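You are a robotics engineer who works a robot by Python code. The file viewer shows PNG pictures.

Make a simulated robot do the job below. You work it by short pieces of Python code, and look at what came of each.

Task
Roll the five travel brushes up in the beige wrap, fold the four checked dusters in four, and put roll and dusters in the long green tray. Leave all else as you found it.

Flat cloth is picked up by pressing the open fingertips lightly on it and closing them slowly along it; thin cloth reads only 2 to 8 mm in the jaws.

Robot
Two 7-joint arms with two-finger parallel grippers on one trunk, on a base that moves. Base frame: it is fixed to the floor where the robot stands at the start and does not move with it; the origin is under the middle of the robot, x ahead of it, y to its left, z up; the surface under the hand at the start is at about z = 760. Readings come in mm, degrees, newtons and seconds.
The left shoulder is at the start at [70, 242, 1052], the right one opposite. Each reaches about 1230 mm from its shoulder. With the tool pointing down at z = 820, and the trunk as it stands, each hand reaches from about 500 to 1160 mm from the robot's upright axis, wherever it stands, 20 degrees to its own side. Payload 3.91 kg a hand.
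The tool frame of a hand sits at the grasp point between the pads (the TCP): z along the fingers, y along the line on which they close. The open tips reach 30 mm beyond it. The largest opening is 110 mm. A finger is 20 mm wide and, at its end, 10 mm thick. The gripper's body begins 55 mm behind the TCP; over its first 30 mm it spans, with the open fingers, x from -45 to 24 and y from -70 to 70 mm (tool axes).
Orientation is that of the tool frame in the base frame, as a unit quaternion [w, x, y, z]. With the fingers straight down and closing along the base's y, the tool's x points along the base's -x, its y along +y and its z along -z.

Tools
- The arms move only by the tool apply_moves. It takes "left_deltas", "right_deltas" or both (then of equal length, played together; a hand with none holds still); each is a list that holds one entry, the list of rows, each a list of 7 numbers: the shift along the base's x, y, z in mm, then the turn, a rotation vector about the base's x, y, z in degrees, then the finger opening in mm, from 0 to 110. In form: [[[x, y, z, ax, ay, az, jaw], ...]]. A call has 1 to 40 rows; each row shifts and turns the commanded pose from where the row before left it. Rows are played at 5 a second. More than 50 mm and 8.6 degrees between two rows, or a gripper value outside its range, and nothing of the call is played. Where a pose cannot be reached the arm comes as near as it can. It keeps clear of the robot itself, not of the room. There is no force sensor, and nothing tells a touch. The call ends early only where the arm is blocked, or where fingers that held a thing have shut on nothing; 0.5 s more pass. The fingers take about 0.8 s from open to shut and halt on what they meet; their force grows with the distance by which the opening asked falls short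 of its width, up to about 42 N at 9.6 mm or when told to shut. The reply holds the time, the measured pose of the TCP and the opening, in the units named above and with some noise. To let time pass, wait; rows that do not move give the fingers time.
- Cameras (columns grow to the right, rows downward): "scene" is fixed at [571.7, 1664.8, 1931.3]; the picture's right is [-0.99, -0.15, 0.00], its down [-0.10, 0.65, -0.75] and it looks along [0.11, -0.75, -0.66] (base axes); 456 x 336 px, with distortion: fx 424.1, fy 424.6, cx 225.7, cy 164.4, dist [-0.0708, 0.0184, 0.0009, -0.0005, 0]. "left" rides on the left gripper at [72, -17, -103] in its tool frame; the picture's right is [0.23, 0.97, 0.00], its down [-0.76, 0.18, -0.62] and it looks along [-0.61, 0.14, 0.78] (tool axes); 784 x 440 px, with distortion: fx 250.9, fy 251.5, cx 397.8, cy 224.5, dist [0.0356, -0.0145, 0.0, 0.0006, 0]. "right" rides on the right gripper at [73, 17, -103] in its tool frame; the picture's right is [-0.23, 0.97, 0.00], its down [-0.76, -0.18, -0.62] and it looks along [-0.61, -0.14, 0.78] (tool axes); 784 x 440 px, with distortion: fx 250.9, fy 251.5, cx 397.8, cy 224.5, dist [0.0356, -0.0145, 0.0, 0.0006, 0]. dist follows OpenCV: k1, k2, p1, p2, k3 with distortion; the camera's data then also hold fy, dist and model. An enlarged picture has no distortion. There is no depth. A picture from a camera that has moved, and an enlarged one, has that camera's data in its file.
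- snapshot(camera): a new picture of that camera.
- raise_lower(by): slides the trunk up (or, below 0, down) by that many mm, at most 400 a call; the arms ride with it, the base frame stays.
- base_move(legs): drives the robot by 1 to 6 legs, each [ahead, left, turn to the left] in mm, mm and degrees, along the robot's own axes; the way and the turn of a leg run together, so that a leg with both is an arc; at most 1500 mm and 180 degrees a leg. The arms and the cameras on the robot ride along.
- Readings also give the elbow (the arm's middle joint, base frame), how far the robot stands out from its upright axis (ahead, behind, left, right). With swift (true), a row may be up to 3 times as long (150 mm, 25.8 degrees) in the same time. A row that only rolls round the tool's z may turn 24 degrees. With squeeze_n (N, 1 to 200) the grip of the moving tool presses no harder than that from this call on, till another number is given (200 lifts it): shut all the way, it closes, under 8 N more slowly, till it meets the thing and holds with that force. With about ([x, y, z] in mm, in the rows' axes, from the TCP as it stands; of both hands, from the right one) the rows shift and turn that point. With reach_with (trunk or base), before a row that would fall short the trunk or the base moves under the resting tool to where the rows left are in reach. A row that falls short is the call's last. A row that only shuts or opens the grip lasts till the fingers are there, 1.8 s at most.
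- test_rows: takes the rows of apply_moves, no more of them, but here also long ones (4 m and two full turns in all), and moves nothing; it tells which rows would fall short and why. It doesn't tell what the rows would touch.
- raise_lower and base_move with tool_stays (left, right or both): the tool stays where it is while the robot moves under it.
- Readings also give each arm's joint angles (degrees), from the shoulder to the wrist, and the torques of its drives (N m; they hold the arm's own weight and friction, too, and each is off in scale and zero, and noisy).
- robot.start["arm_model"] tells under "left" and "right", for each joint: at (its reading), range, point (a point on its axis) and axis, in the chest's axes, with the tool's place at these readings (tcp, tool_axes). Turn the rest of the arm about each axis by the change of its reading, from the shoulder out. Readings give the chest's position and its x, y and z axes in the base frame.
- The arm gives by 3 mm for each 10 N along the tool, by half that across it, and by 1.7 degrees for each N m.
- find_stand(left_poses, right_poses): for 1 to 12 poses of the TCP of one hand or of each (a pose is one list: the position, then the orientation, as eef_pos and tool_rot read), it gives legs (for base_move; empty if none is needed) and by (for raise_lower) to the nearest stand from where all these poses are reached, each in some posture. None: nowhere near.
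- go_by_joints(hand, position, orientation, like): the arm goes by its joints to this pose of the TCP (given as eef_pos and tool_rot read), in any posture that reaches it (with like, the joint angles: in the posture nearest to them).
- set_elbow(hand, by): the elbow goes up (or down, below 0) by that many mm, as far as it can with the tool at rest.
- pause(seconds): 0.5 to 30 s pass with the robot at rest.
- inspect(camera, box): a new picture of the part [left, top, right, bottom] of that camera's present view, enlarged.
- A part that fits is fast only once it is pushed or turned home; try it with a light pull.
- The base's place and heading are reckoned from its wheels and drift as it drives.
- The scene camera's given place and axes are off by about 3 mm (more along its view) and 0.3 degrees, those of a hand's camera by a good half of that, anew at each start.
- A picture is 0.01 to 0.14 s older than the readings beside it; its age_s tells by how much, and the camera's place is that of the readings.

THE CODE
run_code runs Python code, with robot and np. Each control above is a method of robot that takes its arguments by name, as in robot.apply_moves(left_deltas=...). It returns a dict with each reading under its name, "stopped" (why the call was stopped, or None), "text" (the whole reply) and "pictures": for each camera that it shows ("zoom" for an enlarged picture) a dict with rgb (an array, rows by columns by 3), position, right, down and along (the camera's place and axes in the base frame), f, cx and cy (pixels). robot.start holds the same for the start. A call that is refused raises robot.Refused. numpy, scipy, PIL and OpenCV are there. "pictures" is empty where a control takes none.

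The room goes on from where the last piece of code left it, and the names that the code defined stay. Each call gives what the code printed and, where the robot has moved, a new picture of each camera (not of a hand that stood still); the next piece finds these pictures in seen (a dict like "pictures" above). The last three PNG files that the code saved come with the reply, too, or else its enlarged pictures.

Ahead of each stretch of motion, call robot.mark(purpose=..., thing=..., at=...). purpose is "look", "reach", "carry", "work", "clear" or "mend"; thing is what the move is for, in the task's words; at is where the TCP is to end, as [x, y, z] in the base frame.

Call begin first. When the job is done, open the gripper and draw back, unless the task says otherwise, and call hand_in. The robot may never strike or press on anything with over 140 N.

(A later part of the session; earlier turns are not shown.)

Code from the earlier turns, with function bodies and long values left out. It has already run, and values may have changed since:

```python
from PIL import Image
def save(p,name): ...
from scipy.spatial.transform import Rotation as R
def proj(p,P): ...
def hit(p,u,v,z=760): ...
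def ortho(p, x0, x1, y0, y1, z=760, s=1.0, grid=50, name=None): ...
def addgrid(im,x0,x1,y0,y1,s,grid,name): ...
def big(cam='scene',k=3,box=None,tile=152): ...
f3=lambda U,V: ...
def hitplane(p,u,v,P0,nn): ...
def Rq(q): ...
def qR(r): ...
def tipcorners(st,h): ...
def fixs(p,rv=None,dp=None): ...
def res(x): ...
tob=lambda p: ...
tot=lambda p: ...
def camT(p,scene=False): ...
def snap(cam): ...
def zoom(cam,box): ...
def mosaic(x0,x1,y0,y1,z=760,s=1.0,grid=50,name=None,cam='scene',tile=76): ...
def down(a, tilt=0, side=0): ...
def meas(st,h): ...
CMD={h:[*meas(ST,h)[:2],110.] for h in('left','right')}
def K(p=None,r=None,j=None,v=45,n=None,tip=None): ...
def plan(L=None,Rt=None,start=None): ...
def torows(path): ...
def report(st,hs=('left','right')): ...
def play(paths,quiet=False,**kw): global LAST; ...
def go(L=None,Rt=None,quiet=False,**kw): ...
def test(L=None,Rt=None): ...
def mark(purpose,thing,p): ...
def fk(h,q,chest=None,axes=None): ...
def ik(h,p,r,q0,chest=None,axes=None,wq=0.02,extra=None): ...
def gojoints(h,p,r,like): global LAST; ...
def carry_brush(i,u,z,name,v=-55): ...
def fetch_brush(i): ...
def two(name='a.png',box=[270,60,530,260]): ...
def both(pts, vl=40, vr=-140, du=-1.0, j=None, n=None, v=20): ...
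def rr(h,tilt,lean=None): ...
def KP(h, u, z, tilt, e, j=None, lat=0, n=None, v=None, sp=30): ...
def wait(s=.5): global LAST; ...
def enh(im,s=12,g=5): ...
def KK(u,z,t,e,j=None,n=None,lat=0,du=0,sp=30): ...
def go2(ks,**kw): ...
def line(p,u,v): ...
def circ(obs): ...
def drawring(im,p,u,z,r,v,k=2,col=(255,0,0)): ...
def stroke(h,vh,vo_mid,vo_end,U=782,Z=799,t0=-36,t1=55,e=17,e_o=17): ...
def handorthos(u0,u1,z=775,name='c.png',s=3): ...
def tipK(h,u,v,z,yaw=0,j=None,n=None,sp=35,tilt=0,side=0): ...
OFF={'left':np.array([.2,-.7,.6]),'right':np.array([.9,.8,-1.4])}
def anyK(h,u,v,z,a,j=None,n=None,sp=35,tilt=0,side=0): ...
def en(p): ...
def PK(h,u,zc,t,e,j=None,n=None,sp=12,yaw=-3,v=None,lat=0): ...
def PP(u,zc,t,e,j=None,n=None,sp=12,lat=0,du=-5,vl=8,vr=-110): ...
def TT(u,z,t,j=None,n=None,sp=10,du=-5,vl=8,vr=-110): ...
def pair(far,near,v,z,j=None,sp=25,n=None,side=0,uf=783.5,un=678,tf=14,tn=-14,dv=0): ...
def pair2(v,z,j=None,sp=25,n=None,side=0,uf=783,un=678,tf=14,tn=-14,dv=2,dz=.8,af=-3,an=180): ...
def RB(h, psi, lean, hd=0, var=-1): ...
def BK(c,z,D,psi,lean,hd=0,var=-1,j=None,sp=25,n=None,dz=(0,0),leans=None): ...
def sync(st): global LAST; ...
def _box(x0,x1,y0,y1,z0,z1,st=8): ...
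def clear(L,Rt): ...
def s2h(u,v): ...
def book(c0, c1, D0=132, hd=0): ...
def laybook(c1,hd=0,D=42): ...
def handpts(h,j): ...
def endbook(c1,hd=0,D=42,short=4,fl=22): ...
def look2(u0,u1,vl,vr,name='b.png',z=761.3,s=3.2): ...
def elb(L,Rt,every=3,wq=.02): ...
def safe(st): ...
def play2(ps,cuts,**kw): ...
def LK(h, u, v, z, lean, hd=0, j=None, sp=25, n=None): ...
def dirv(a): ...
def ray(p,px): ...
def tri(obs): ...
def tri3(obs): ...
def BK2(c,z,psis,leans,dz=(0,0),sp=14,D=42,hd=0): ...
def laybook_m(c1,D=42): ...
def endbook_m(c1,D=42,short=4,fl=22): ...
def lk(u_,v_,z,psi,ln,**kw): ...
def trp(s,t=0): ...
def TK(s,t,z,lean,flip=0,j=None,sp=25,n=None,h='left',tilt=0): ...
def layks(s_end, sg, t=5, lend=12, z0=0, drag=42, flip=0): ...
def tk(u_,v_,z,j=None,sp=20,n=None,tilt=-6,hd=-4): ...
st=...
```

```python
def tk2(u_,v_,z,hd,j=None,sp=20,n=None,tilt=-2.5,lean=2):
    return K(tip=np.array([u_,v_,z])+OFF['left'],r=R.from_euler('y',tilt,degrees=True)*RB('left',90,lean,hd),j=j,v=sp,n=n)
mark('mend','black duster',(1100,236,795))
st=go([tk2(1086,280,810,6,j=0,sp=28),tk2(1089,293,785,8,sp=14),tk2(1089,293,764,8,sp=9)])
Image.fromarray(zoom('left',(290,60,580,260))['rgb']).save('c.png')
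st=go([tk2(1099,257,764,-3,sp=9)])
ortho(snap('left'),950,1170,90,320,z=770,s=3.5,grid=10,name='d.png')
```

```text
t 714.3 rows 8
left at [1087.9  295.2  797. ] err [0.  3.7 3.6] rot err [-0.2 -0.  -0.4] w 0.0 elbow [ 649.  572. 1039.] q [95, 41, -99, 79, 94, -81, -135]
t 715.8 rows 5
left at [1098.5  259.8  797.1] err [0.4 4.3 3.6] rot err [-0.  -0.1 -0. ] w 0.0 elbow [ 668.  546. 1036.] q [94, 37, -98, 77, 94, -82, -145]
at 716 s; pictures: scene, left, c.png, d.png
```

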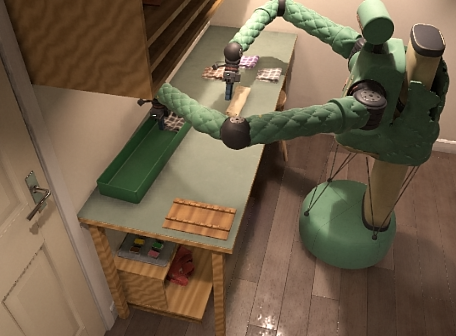

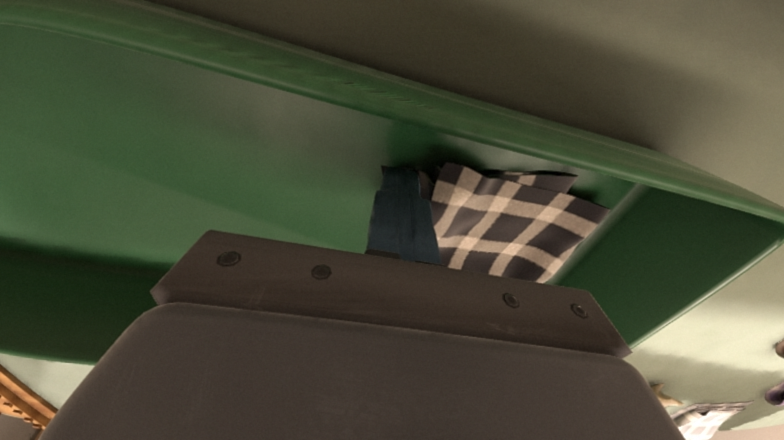

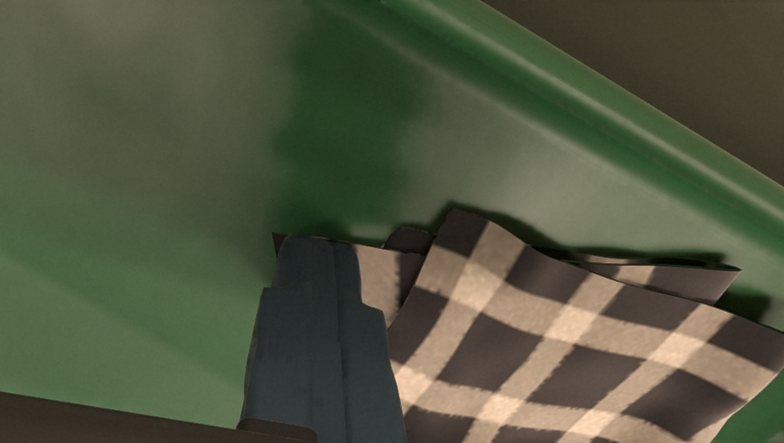

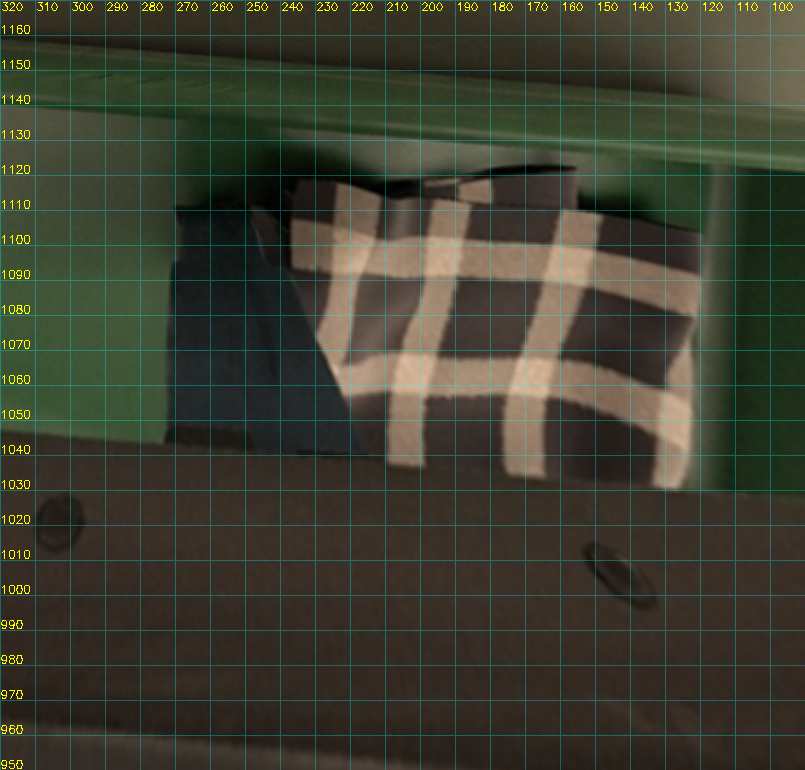

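```python
st=go([tk2(1102,237,764.5,-8,sp=7),tk2(1102,240,790,-8,sp=12),tk2(1070,200,855,-4,sp=25,j=24,tilt=0,lean=0)]); safe(st)
Image.fromarray(zoom('scene',(140,90,210,150))['rgb']).resize((912,668),Image.LANCZOS).save('e.png')
ortho(snap('left'),950,1170,90,320,z=770,s=3.5,grid=10,name='d.png')
```

```text
t 718.1 rows 9
left at [1071.1  201.   884.1] err [ 0.7  3.5 -0.4] rot err [ 0.1 -0.2 -0. ] w 24.1 elbow [ 677.  524. 1085.] q [100, 34, -98, 80, 98, -89, -140]
at 718 s; pictures: scene, left, e.png, d.png
```

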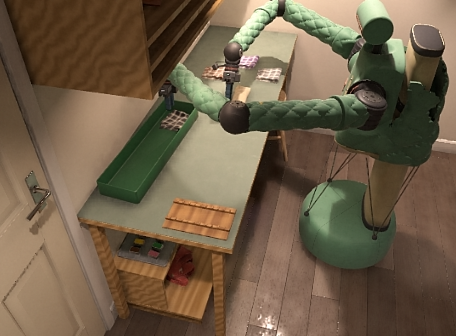

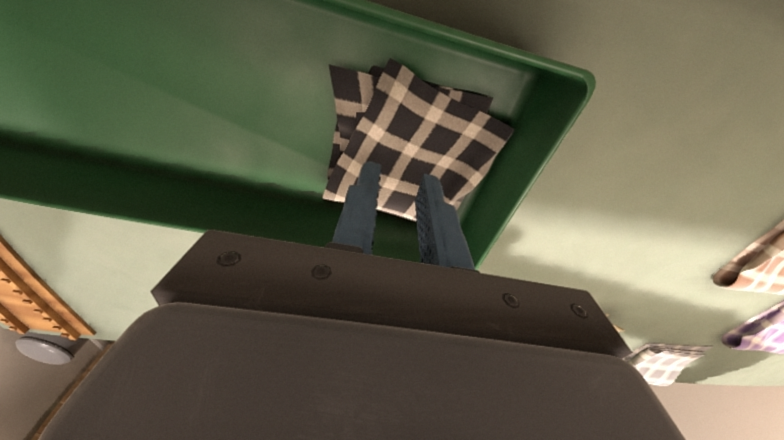

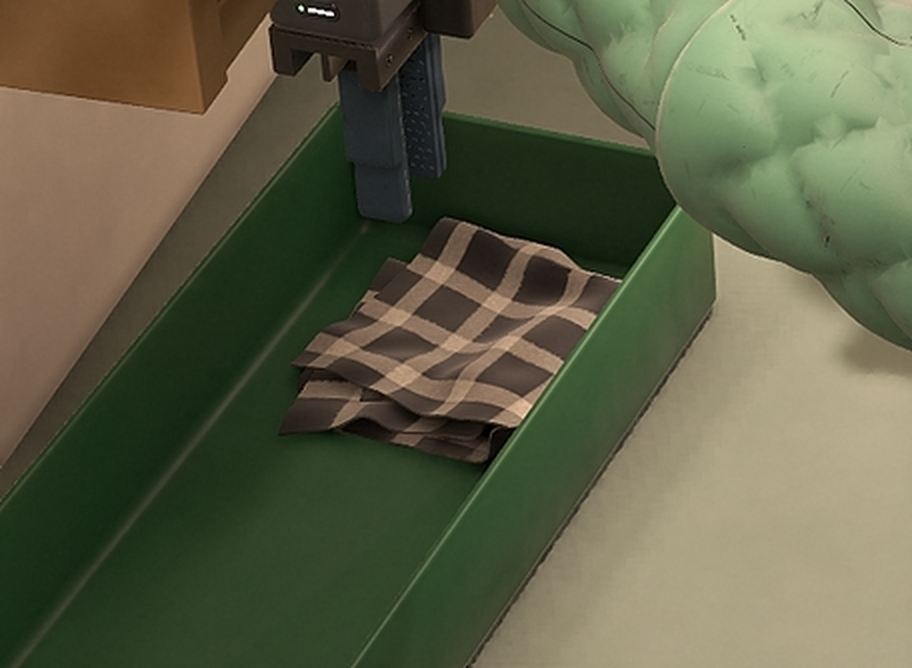

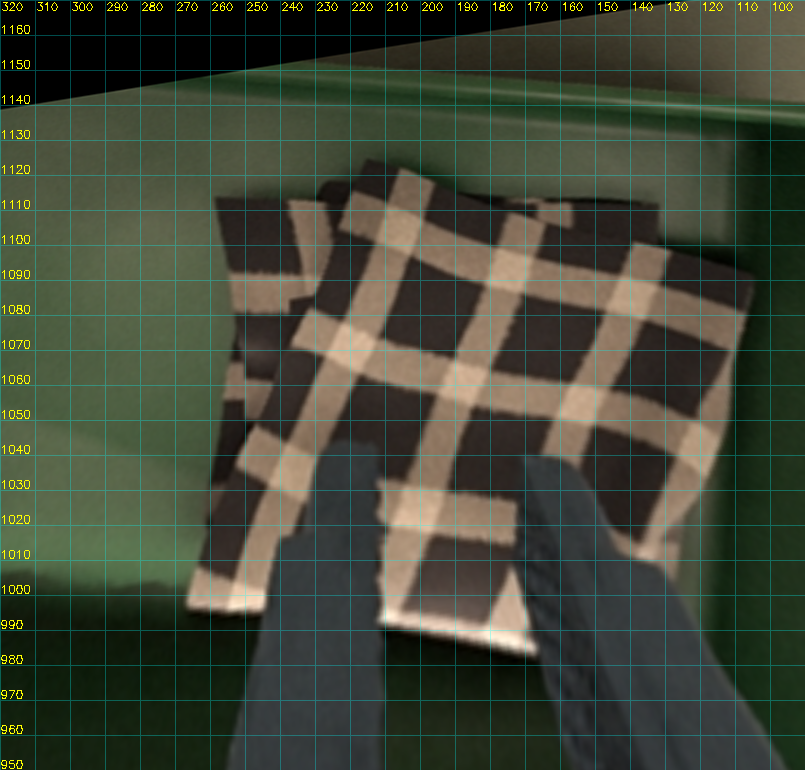

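```python
L_=[K(),LK('left',1050,20,865,0,hd=-2,j=32,sp=42),LK('left',1022,-246,797,4.5,hd=0,j=36,sp=38)]
R_=[anyK('right',825,-90,875,-15,j=30,sp=48,side=-12),anyK('right',800,-330,885,-45,j=36,sp=48),anyK('right',760,-660,880,-85,j=40,sp=48)]
test(L_,R_); clear(L_,R_); elb(L_,R_,every=4)
for nm,k in (('purple',LK('left',886,-416,795,4.5,hd=-4)),('grey',LK('left',735,-303,795,4.5))):
    print(nm); test(L_+[k],R_+[K()])
```

```text
16 every row is in reach
gap [149, 175, 194, 221, 252, 270, 276, 275, 272, 274, 281, 289, 298, 308, 319, 329, 339]
low [838, 847, 854, 854, 855, 857, 860, 862, 864, 863, 858, 849, 838, 825, 812, 802, 794]
left 0 [1070.  198.  884.] elbow [ 683.  515. 1081.] wrist [1070.  197. 1074.] [100, 34, -98, 79, 98, -89, -140] 0.0
left 4 [1070.  194.  885.] elbow [ 684.  513. 1081.] wrist [1070.  194. 1075.] [100, 34, -98, 79, 98, -89, -140] 0.0
left 8 [1052.   35.  894.] elbow [ 728.  416. 1091.] wrist [1052.   35. 1084.] [100, 22, -97, 77, 100, -88, -128] 0.0
left 12 [1036. -118.  869.] elbow [ 756.  304. 1076.] wrist [1036. -111. 1059.] [98, 10, -97, 72, 100, -86, -121] 0.0
left 16 [1022. -246.  826.] elbow [ 761.  195. 1045.] wrist [1022. -231. 1016.] [95, -1, -97, 62, 99, -82, -118] 0.0
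right 0 [833.  59. 877.] elbow [ 692. -508. 1101.] wrist [ 833.  -31. 1044.] [103, 33, -101, 112, 105, -56, -105] 0.0
right 4 [ 824. -121.  906.] elbow [ 607. -605. 1148.] wrist [ 823. -157. 1093.] [113, 46, -107, 117, 107, -73, -94] 0.0
right 8 [ 803. -310.  915.] elbow [ 489. -704. 1131.] wrist [ 802. -314. 1105.] [119, 62, -113, 120, 103, -85, -82] 0.0
right 12 [ 780. -502.  913.] elbow [ 358. -768. 1066.] wrist [ 780. -502. 1103.] [123, 79, -116, 116, 98, -94, -80] 0.0
right 16 [ 761. -661.  910.] elbow [ 283. -785. 1018.] wrist [ 761. -661. 1100.] [125, 88, -115, 106, 93, -99, -76] 0.0
purple
26 every row is in reach
grey
29 every row is in reach
at 718 s; pictures: scene
```

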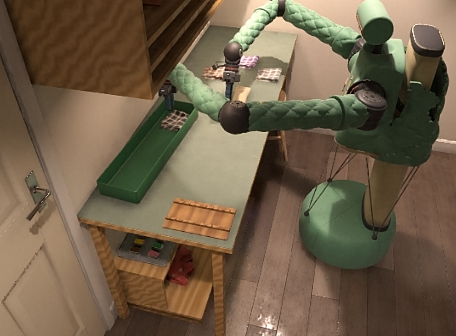

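```python
OFF['left']=np.array([0.,-2.6,-.3])
mark('reach','brown duster',(1022,-244,827))
st=play2(plan(L_,R_),[9])
ortho(snap('left'),930,1100,-310,-190,z=764,s=5.5,grid=10,name='c.png')
Image.fromarray(zoom('scene',(195,55,240,90))['rgb']).resize((912,668),Image.LANCZOS).save('e.png')
```

```text
t 721.5 rows 9
left at [1048.6   -0.   894. ] err [0.4 2.8 0.4] rot err [-0.  -0.1  0. ] w 33.0 elbow [ 731.  400. 1094.] q [100, 20, -96, 78, 100, -88, -125]
right at [ 798.1 -356.3  915.2] err [0.3 0.9 0.1] rot err [ 0.2 -0.1 -0.1] w 36.0 elbow [ 448. -722. 1122.] q [122, 67, -115, 120, 102, -88, -80]
t 723.5 rows 7
left at [1022.4 -243.1  826.8] err [0.  3.1 0.4] rot err [-0.1  0.  -0.1] w 36.0 elbow [ 759.  208. 1051.] q [95, 0, -96, 64, 99, -82, -117]
right at [ 760.8 -660.4  910.9] err [0.1 0.9 0.7] rot err [ 0.2  0.1 -0.2] w 38.8 elbow [ 276. -782. 1019.] q [126, 89, -115, 107, 94, -100, -76]
at 724 s; pictures: scene, right, left, c.png, e.png
```

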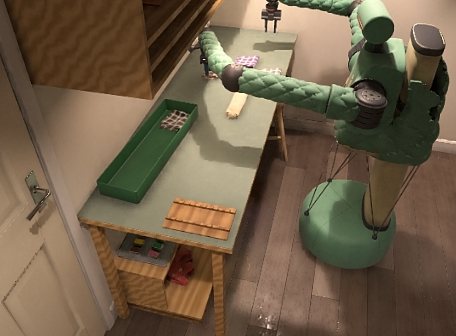

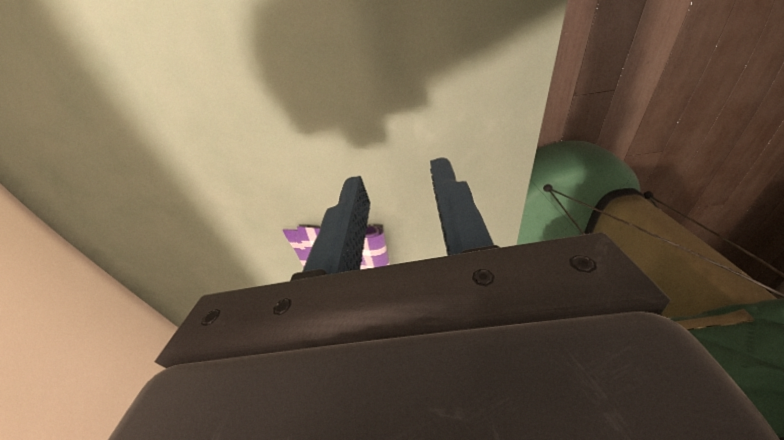

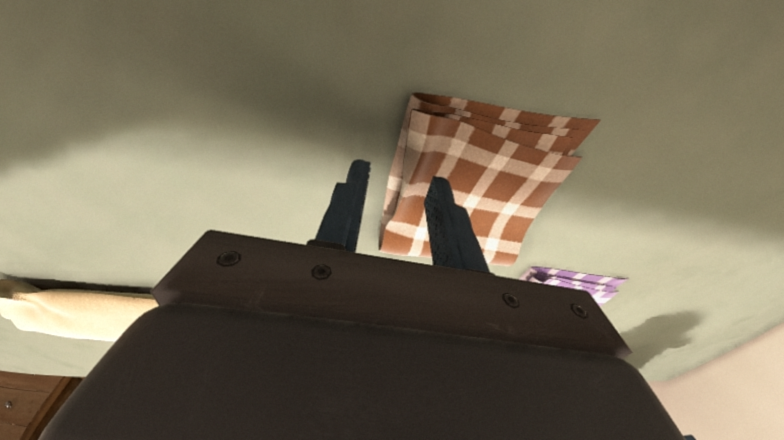

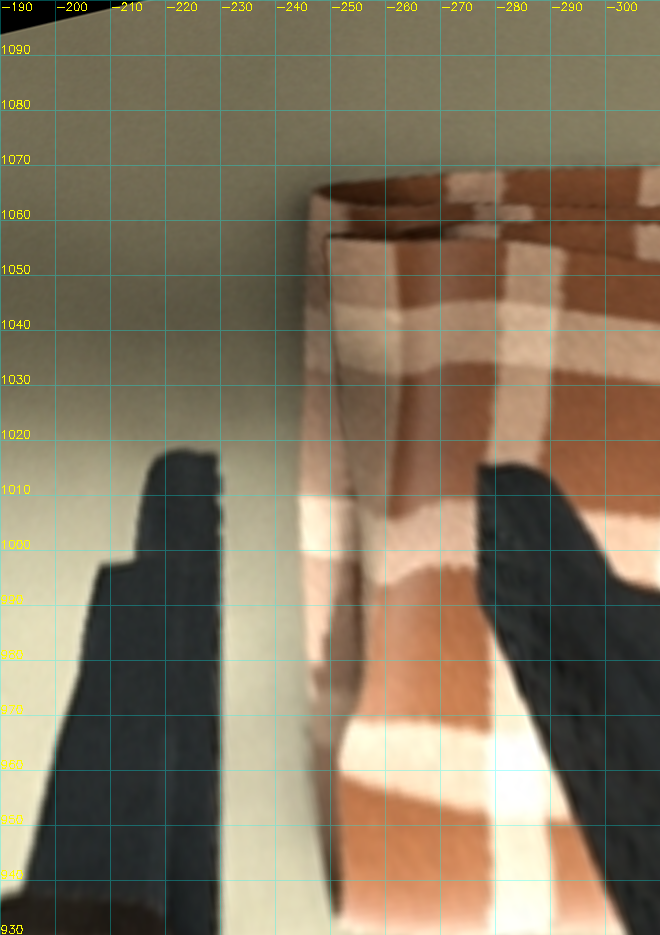

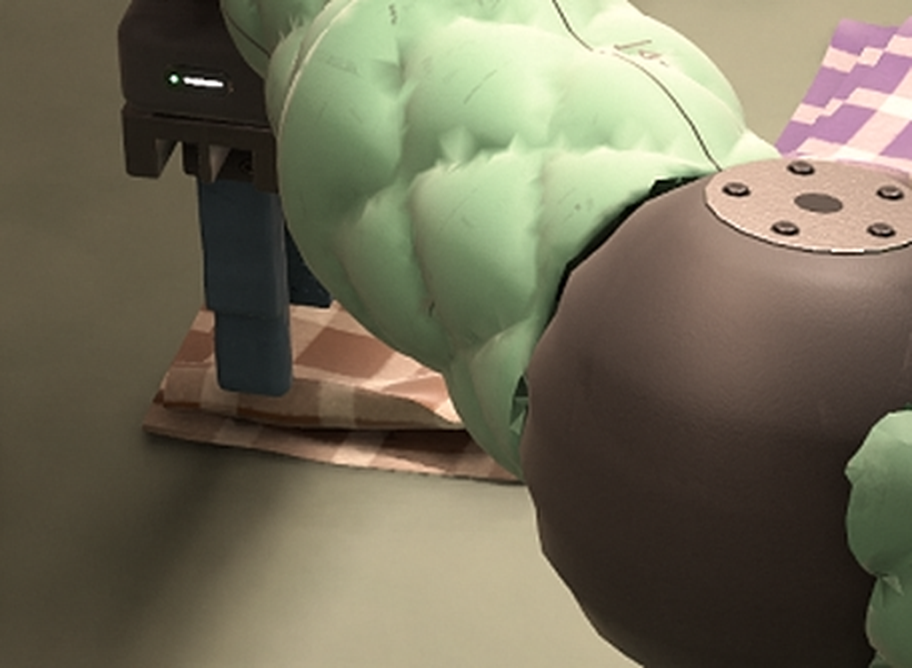

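```python
def pick(u_,vc,hd,name):
    # vc: lower crease at u_; the duster lies toward -v
    w=np.array([-np.sin(np.radians(hd)),np.cos(np.radians(hd))]); e=np.array([u_,vc]); a=e-w*11.5; b=e-w*23
    mark('reach',name,(a[0],a[1],791))
    st=go([LK('left',a[0],a[1],781,5,hd=hd,j=30,sp=14),LK('left',a[0],a[1],760.4,5,hd=hd,j=30,sp=10)])
    mark('carry',name,(b[0],b[1],791))
    CMD['left'][2]=28
    st=go([LK('left',b[0],b[1],760.6,6,hd=hd,j=2,n=7)])
    Image.fromarray(zoom('left',(310,60,560,250))['rgb']).resize((1176,664),Image.LANCZOS).save('c.png'); return st
st=pick(1014,-244.5,0,'brown duster')
```

```text
t 724.7 rows 4
left at [1013.7 -252.9  791.5] err [-0.3  3.1  1.5] rot err [-0.  -0.1 -0.1] w 29.9 elbow [ 760.  204. 1029.] q [93, -1, -97, 65, 97, -80, -116]
t 726.4 rows 7
left at [1014.5 -263.2  793.2] err [0.5 3.8 3.1] rot err [ 0.3 -0.1  0.1] w 5.8 elbow [ 759.  195. 1030.] q [93, -2, -97, 64, 98, -79, -116]
at 726 s; pictures: scene, left, c.png
```

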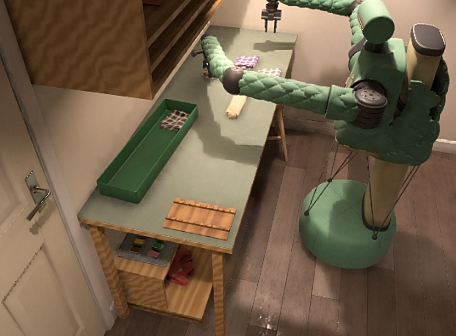

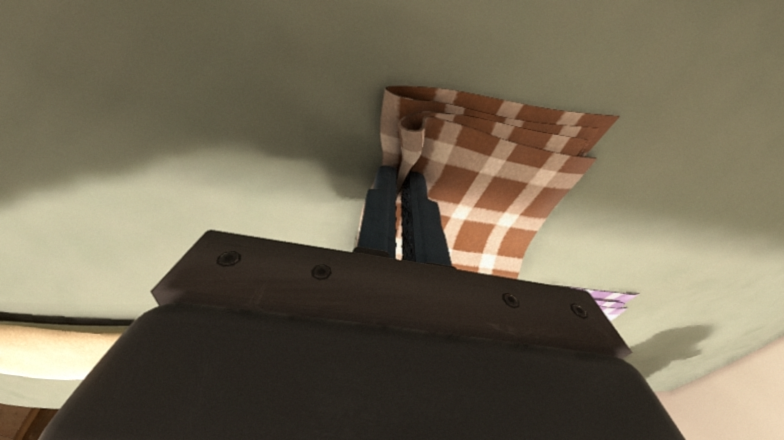

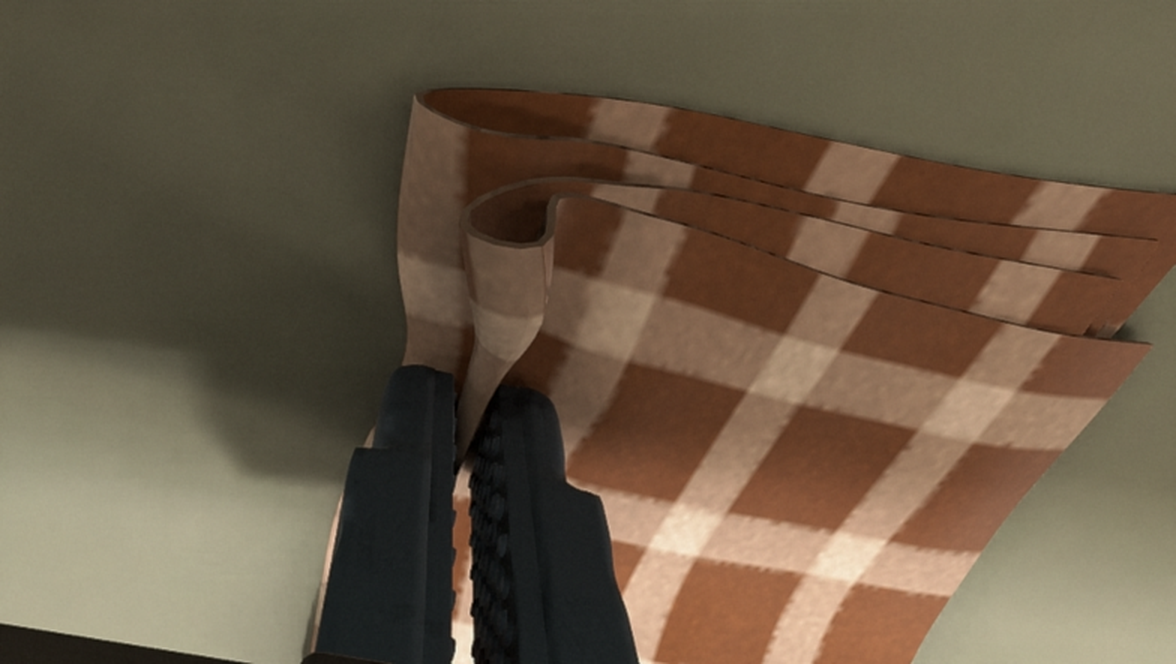

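```python
mark('mend','brown duster',(946,-312,835))
L_=[LK('left',1014,-262,767,8,j=16,n=3),LK('left',1014,-250,790,8,j=22,sp=12),anyK('left',985,-280,825,35,j=30,sp=25),anyK('left',948,-312,806,90,j=32,sp=25)]
test(L_,[K()])
st=go(L_); safe(st)
ortho(snap('left'),910,1100,-400,-220,z=764,s=4.5,grid=10,name='c.png')
Image.fromarray(zoom('left',(330,40,600,260))['rgb']).resize((1176,664),Image.LANCZOS).save('d.png')
```

```text
18 every row is in reach
t 730.4 rows 18
left at [ 947.8 -312.3  835.3] err [-0.2  2.3 -0.4] rot err [ 0.1  0.1 -0.1] w 32.6 elbow [ 747.  153. 1093.] q [100, -6, -102, 68, 104, -82, -19]
at 730 s; pictures: scene, left, c.png, d.png
```

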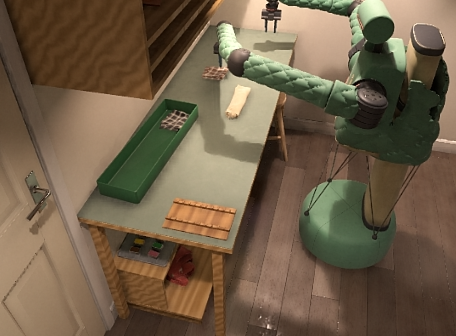

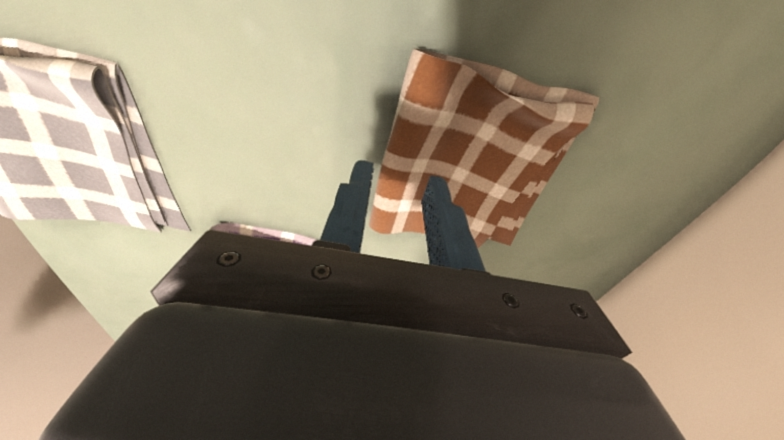

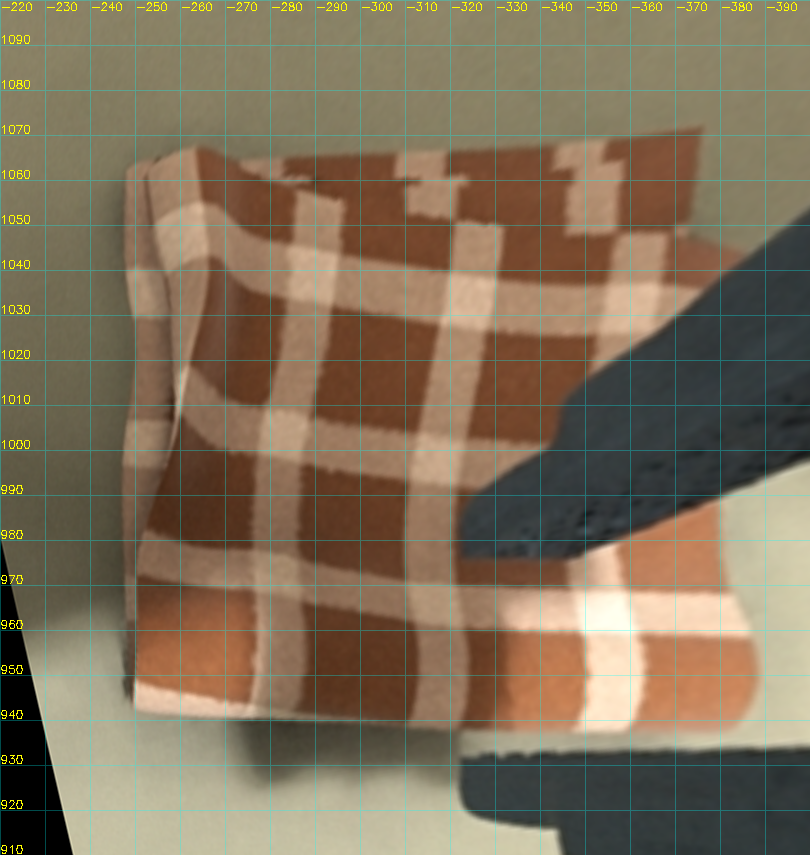

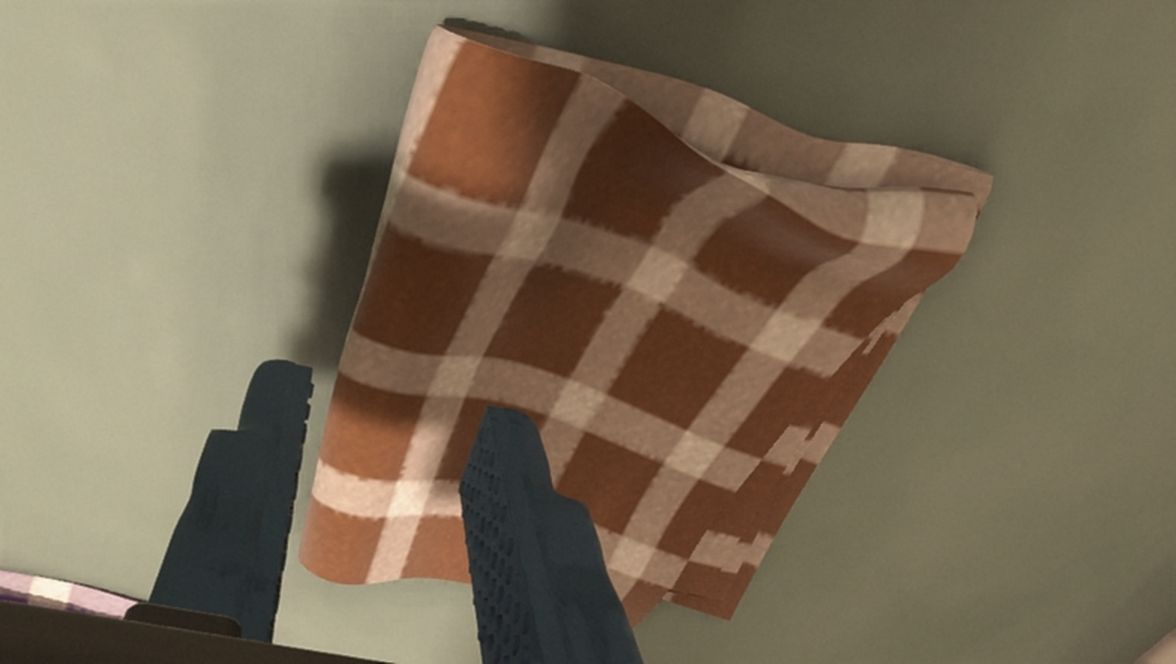

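```python
def pickloop(e,a,name):
    # e: middle of the fold's outer line; a: hand heading (90: jaws along u); the duster lies toward dirv(a-90)
    d=dirv(a-90); e=np.array(e,float); p=e+d*2; q=e+d*6; r=e+d*17
    mark('reach',name,(q[0],q[1],792))
    st=go([anyK('left',p[0],p[1],788,a,j=30,sp=14),anyK('left',q[0],q[1],761.3,a,j=30,sp=9)])
    Image.fromarray(zoom('left',(300,30,600,260))['rgb']).save('d.png')
    mark('carry',name,(r[0],r[1],792))
    CMD['left'][2]=28
    st=go([anyK('left',r[0],r[1],761.8,a,j=3,n=7)])
    Image.fromarray(zoom('left',(300,30,600,260))['rgb']).resize((1176,664),Image.LANCZOS).save('c.png'); return st
st=pickloop((938.5,-314),88,'brown duster')
Image.fromarray(zoom('scene',(195,55,240,90))['rgb']).resize((912,668),Image.LANCZOS).save('e.png')
```

```text
t 731.8 rows 5
left at [ 944.  -314.6  792.7] err [-0.5  2.3  1.7] rot err [0.1 0.1 0. ] w 29.2 elbow [ 750.  150. 1065.] q [97, -7, -102, 68, 101, -80, -20]
t 733.9 rows 7
left at [ 955.4 -314.6  793.6] err [-0.   2.6  2.1] rot err [-0.   0.2  0. ] w 4.8 elbow [ 750.  145. 1066.] q [97, -7, -103, 66, 102, -80, -22]
at 734 s; pictures: scene, left, d.png, c.png, e.png
```

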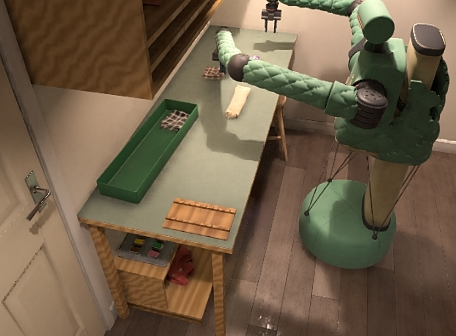

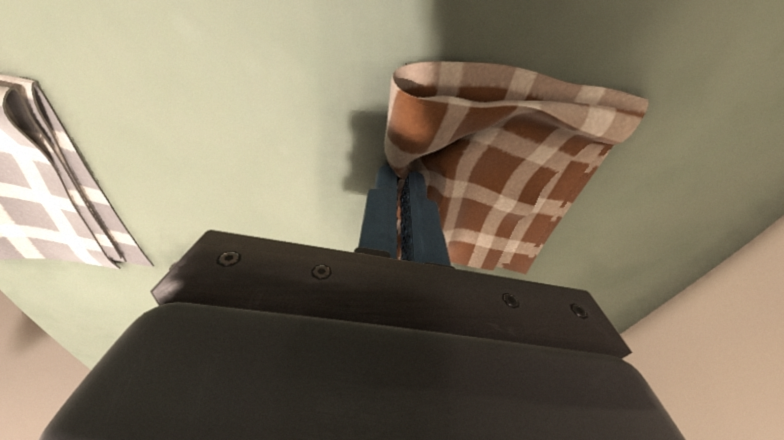

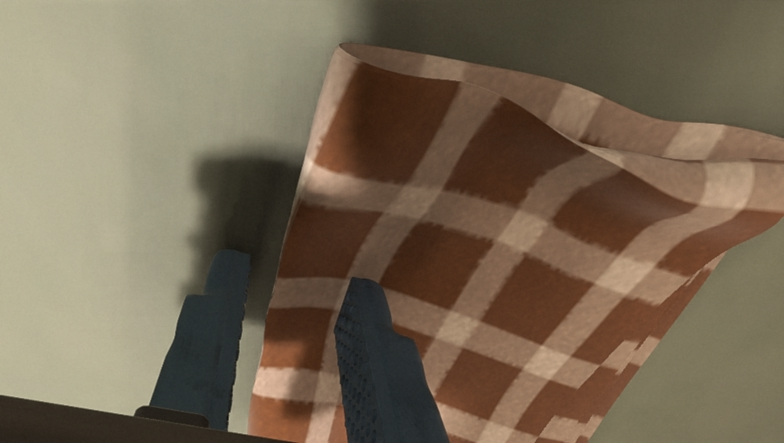

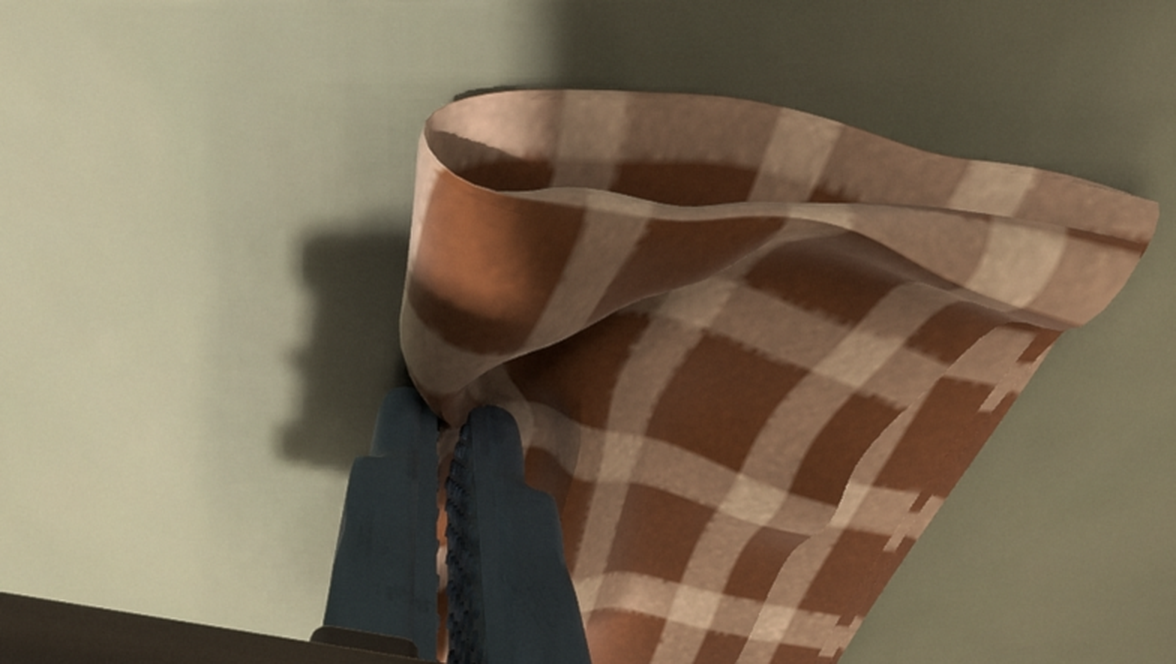

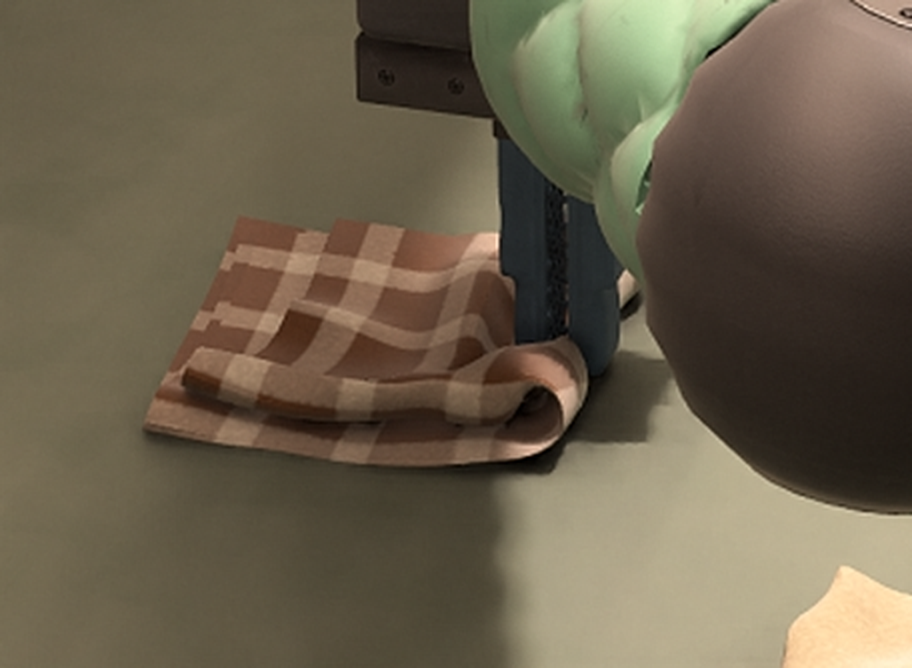

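```python
ortho(snap('left'),910,1100,-400,-220,z=765,s=4.5,grid=10,name='c.png')
ortho(zoom('scene',(195,55,240,90)),910,1100,-400,-220,z=764,s=4.5,grid=10,name='d.png')
Image.fromarray(zoom('right',(250,150,420,290))['rgb']).save('e.png')
```

```text
at 734 s; pictures: c.png, d.png, e.png
```

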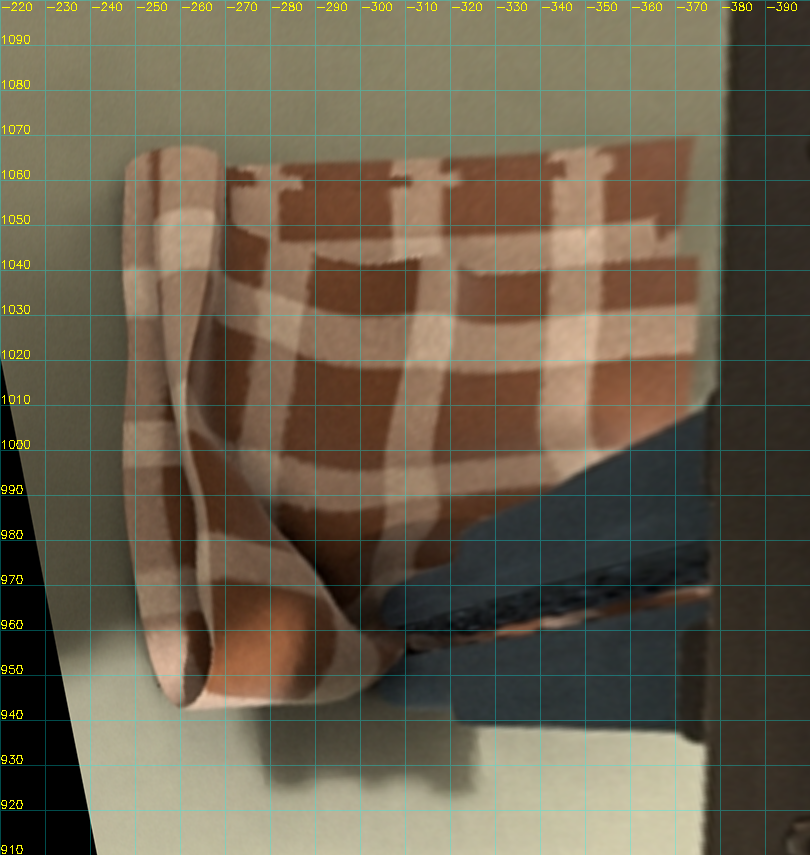

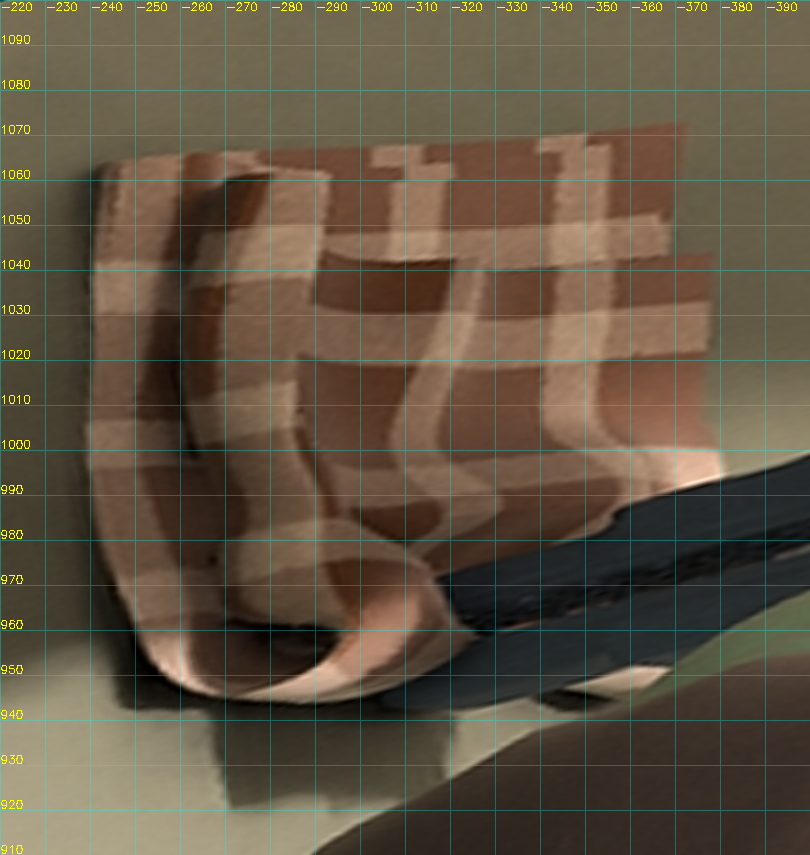

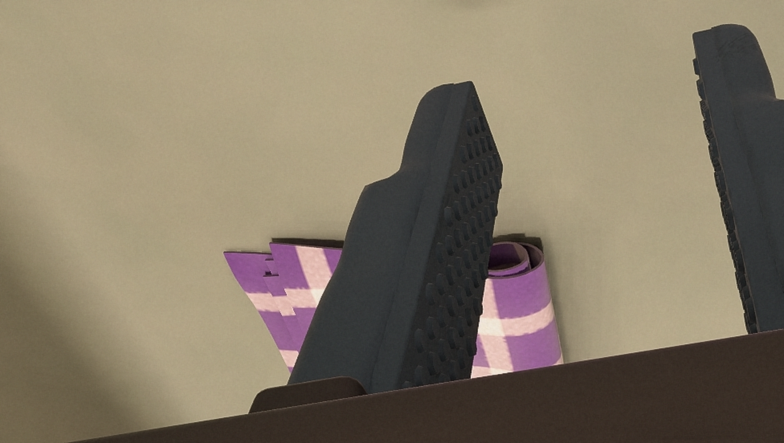

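```python
L_=[anyK('left',964,-314,795,88,sp=15),anyK('left',1000,-310,870,84,sp=25),anyK('left',1015,-240,945,60,sp=30),anyK('left',1040,-30,962,20,sp=42),TK(175,0,955,0,sp=42)]
test(L_,[K()]); elb(L_,None,every=5)
ps=plan(L_); print([p[0].round().tolist() for p in ps['left']])
mark('carry','brown duster',(*trp(175,0),985))
st=play({'left':ps['left'][:11]}); safe(st)
Image.fromarray(zoom('scene',(180,30,240,95))['rgb']).resize((912,668),Image.LANCZOS).save('e.png')
Image.fromarray(zoom('left',(290,0,540,240))['rgb']).save('c.png')
```

```text
22 every row is in reach
left 0 [ 955. -317.  791.] elbow [ 749.  132. 1061.] wrist [ 956. -317.  981.] [97, -7, -103, 65, 102, -80, -22] 0.0
left 5 [ 995. -314.  885.] elbow [ 741.  117. 1100.] wrist [ 995. -314. 1075.] [101, -9, -100, 57, 105, -86, -32] 0.0
left 10 [1019. -216.  980.] elbow [ 744.  201. 1143.] wrist [1019. -216. 1170.] [105, 0, -95, 62, 106, -92, -66] 0.0
left 15 [1042.  -10.  992.] elbow [ 726.  376. 1137.] wrist [1042.  -10. 1182.] [104, 19, -94, 74, 103, -94, -107] 0.0
left 20 [1062.  221.  986.] elbow [ 665.  520. 1118.] wrist [1062.  220. 1176.] [104, 36, -94, 77, 100, -96, -137] 0.0
left 22 [1067.  282.  985.] elbow [ 647.  548. 1113.] wrist [1067.  282. 1175.] [103, 39, -94, 76, 99, -96, -148] 0.0
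[[955.0, -317.0, 791.0], [958.0, -317.0, 803.0], [962.0, -317.0, 820.0], [970.0, -316.0, 838.0], [982.0, -315.0, 861.0], [995.0, -314.0, 885.0], [1002.0, -311.0, 908.0], [1007.0, -296.0, 935.0], [1011.0, -272.0, 959.0], [1015.0, -245.0, 974.0], [1019.0, -216.0, 980.0], [1024.0, -179.0, 984.0], [1029.0, -138.0, 988.0], [1034.0, -94.0, 990.0], [1038.0, -51.0, 992.0], [1042.0, -10.0, 992.0], [1046.0, 36.0, 991.0], [1051.0, 84.0, 990.0], [1055.0, 132.0, 989.0], [1058.0, 179.0, 988.0], [1062.0, 221.0, 986.0], [1065.0, 256.0, 985.0], [1067.0, 282.0, 985.0]]
t 736.5 rows 10
left at [1019.2 -213.4  980. ] err [0.1 2.4 0.4] rot err [ 0.1 -0.2 -0.4] w 4.8 elbow [ 742.  216. 1148.] q [106, 0, -95, 63, 106, -92, -65]
at 737 s; pictures: scene, left, e.png, c.png
```

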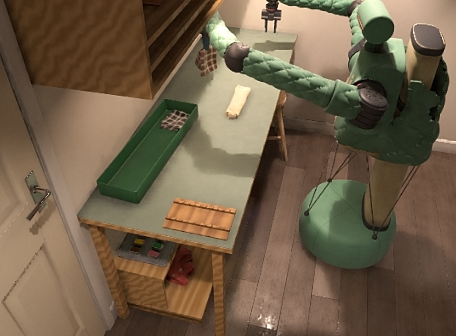

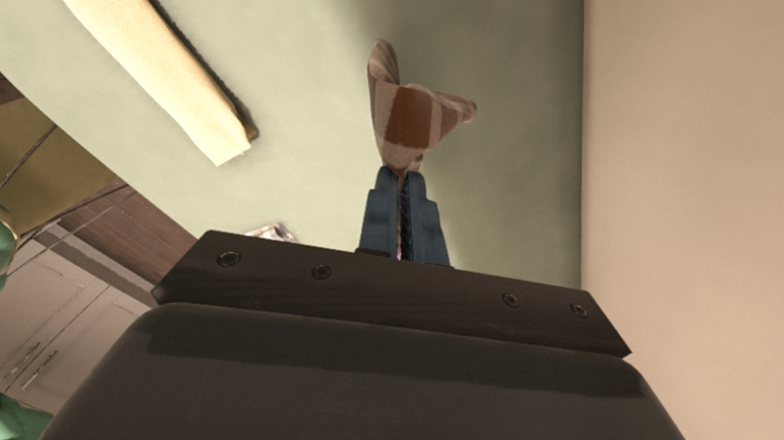

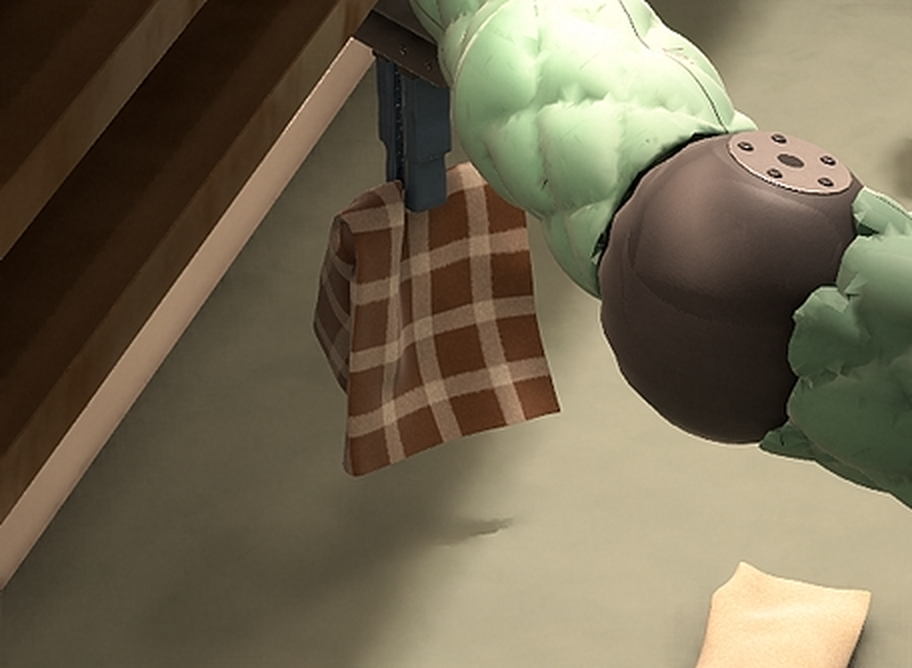

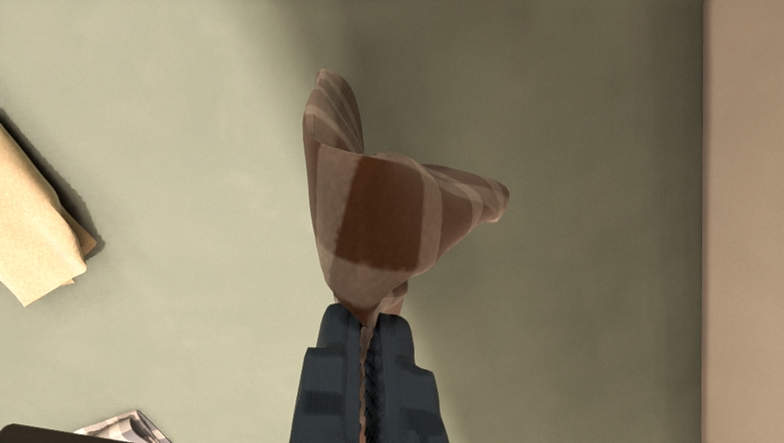

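```python
L_=[anyK('left',1040,-30,968,20,sp=42),TK(120,-2,964,0,sp=42),TK(176,-2,935,2,sp=22)]
test(L_,[K()]); st=go(L_); safe(st)
Image.fromarray(zoom('scene',(130,85,210,165))['rgb']).resize((912,668),Image.LANCZOS).save('e.png')
Image.fromarray(snap('left')['rgb']).save('c.png')
```

```text
14 every row is in reach
t 742.2 rows 14
left at [1065.   286.6  965. ] err [-0.   2.5  0.3] rot err [ 0.  -0.2 -0.2] w 4.4 elbow [ 642.  571. 1098.] q [102, 40, -93, 79, 100, -95, -147]
at 742 s; pictures: scene, left, e.png, c.png
```

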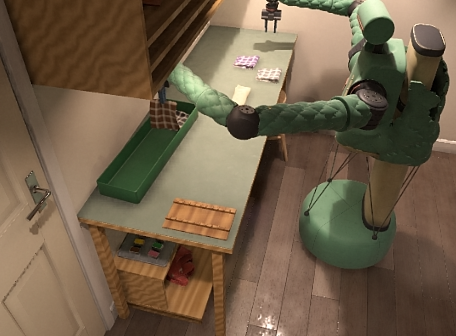

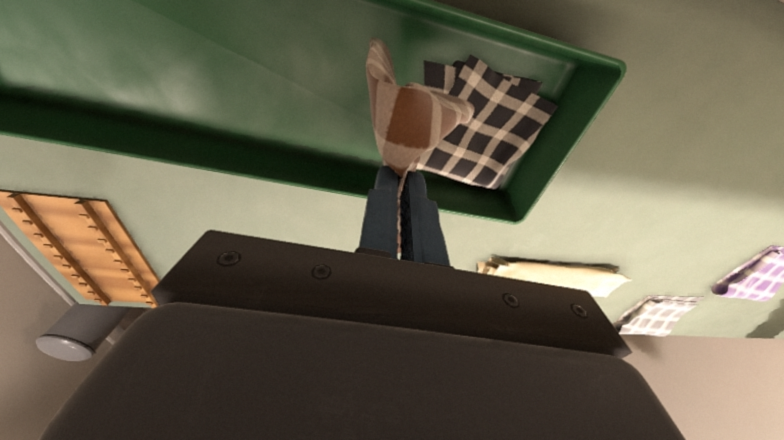

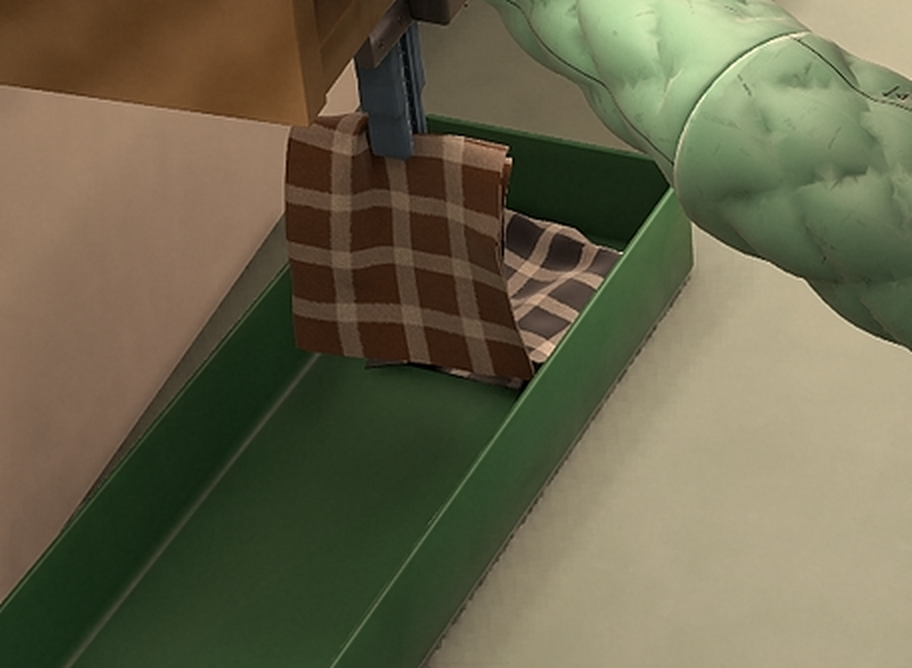

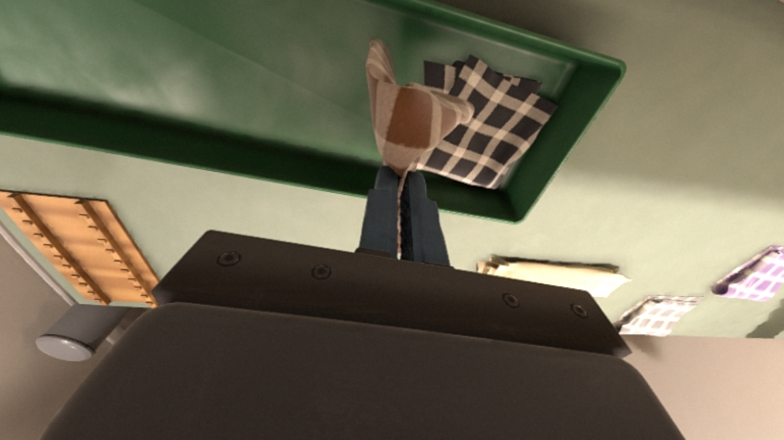

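```python
zs=zoom('scene',(130,85,210,165))
def onv(p,px,v0):
    d=ray(p,*px); return p['position']+d*(v0-p['position'][1])/d[1]
for px in ((533,378),(297,347)): print(onv(zs,(px[0]/2,px[1]/2),290).round())
print(trp(176,-81),trp(176,81))
```

```text
[1001.  290.  800.]
[1137.  290.  796.]
[986.11444501 291.64852595] [1147.64562823  279.33281042]
at 744 s; pictures: 1430_zoom.png
```

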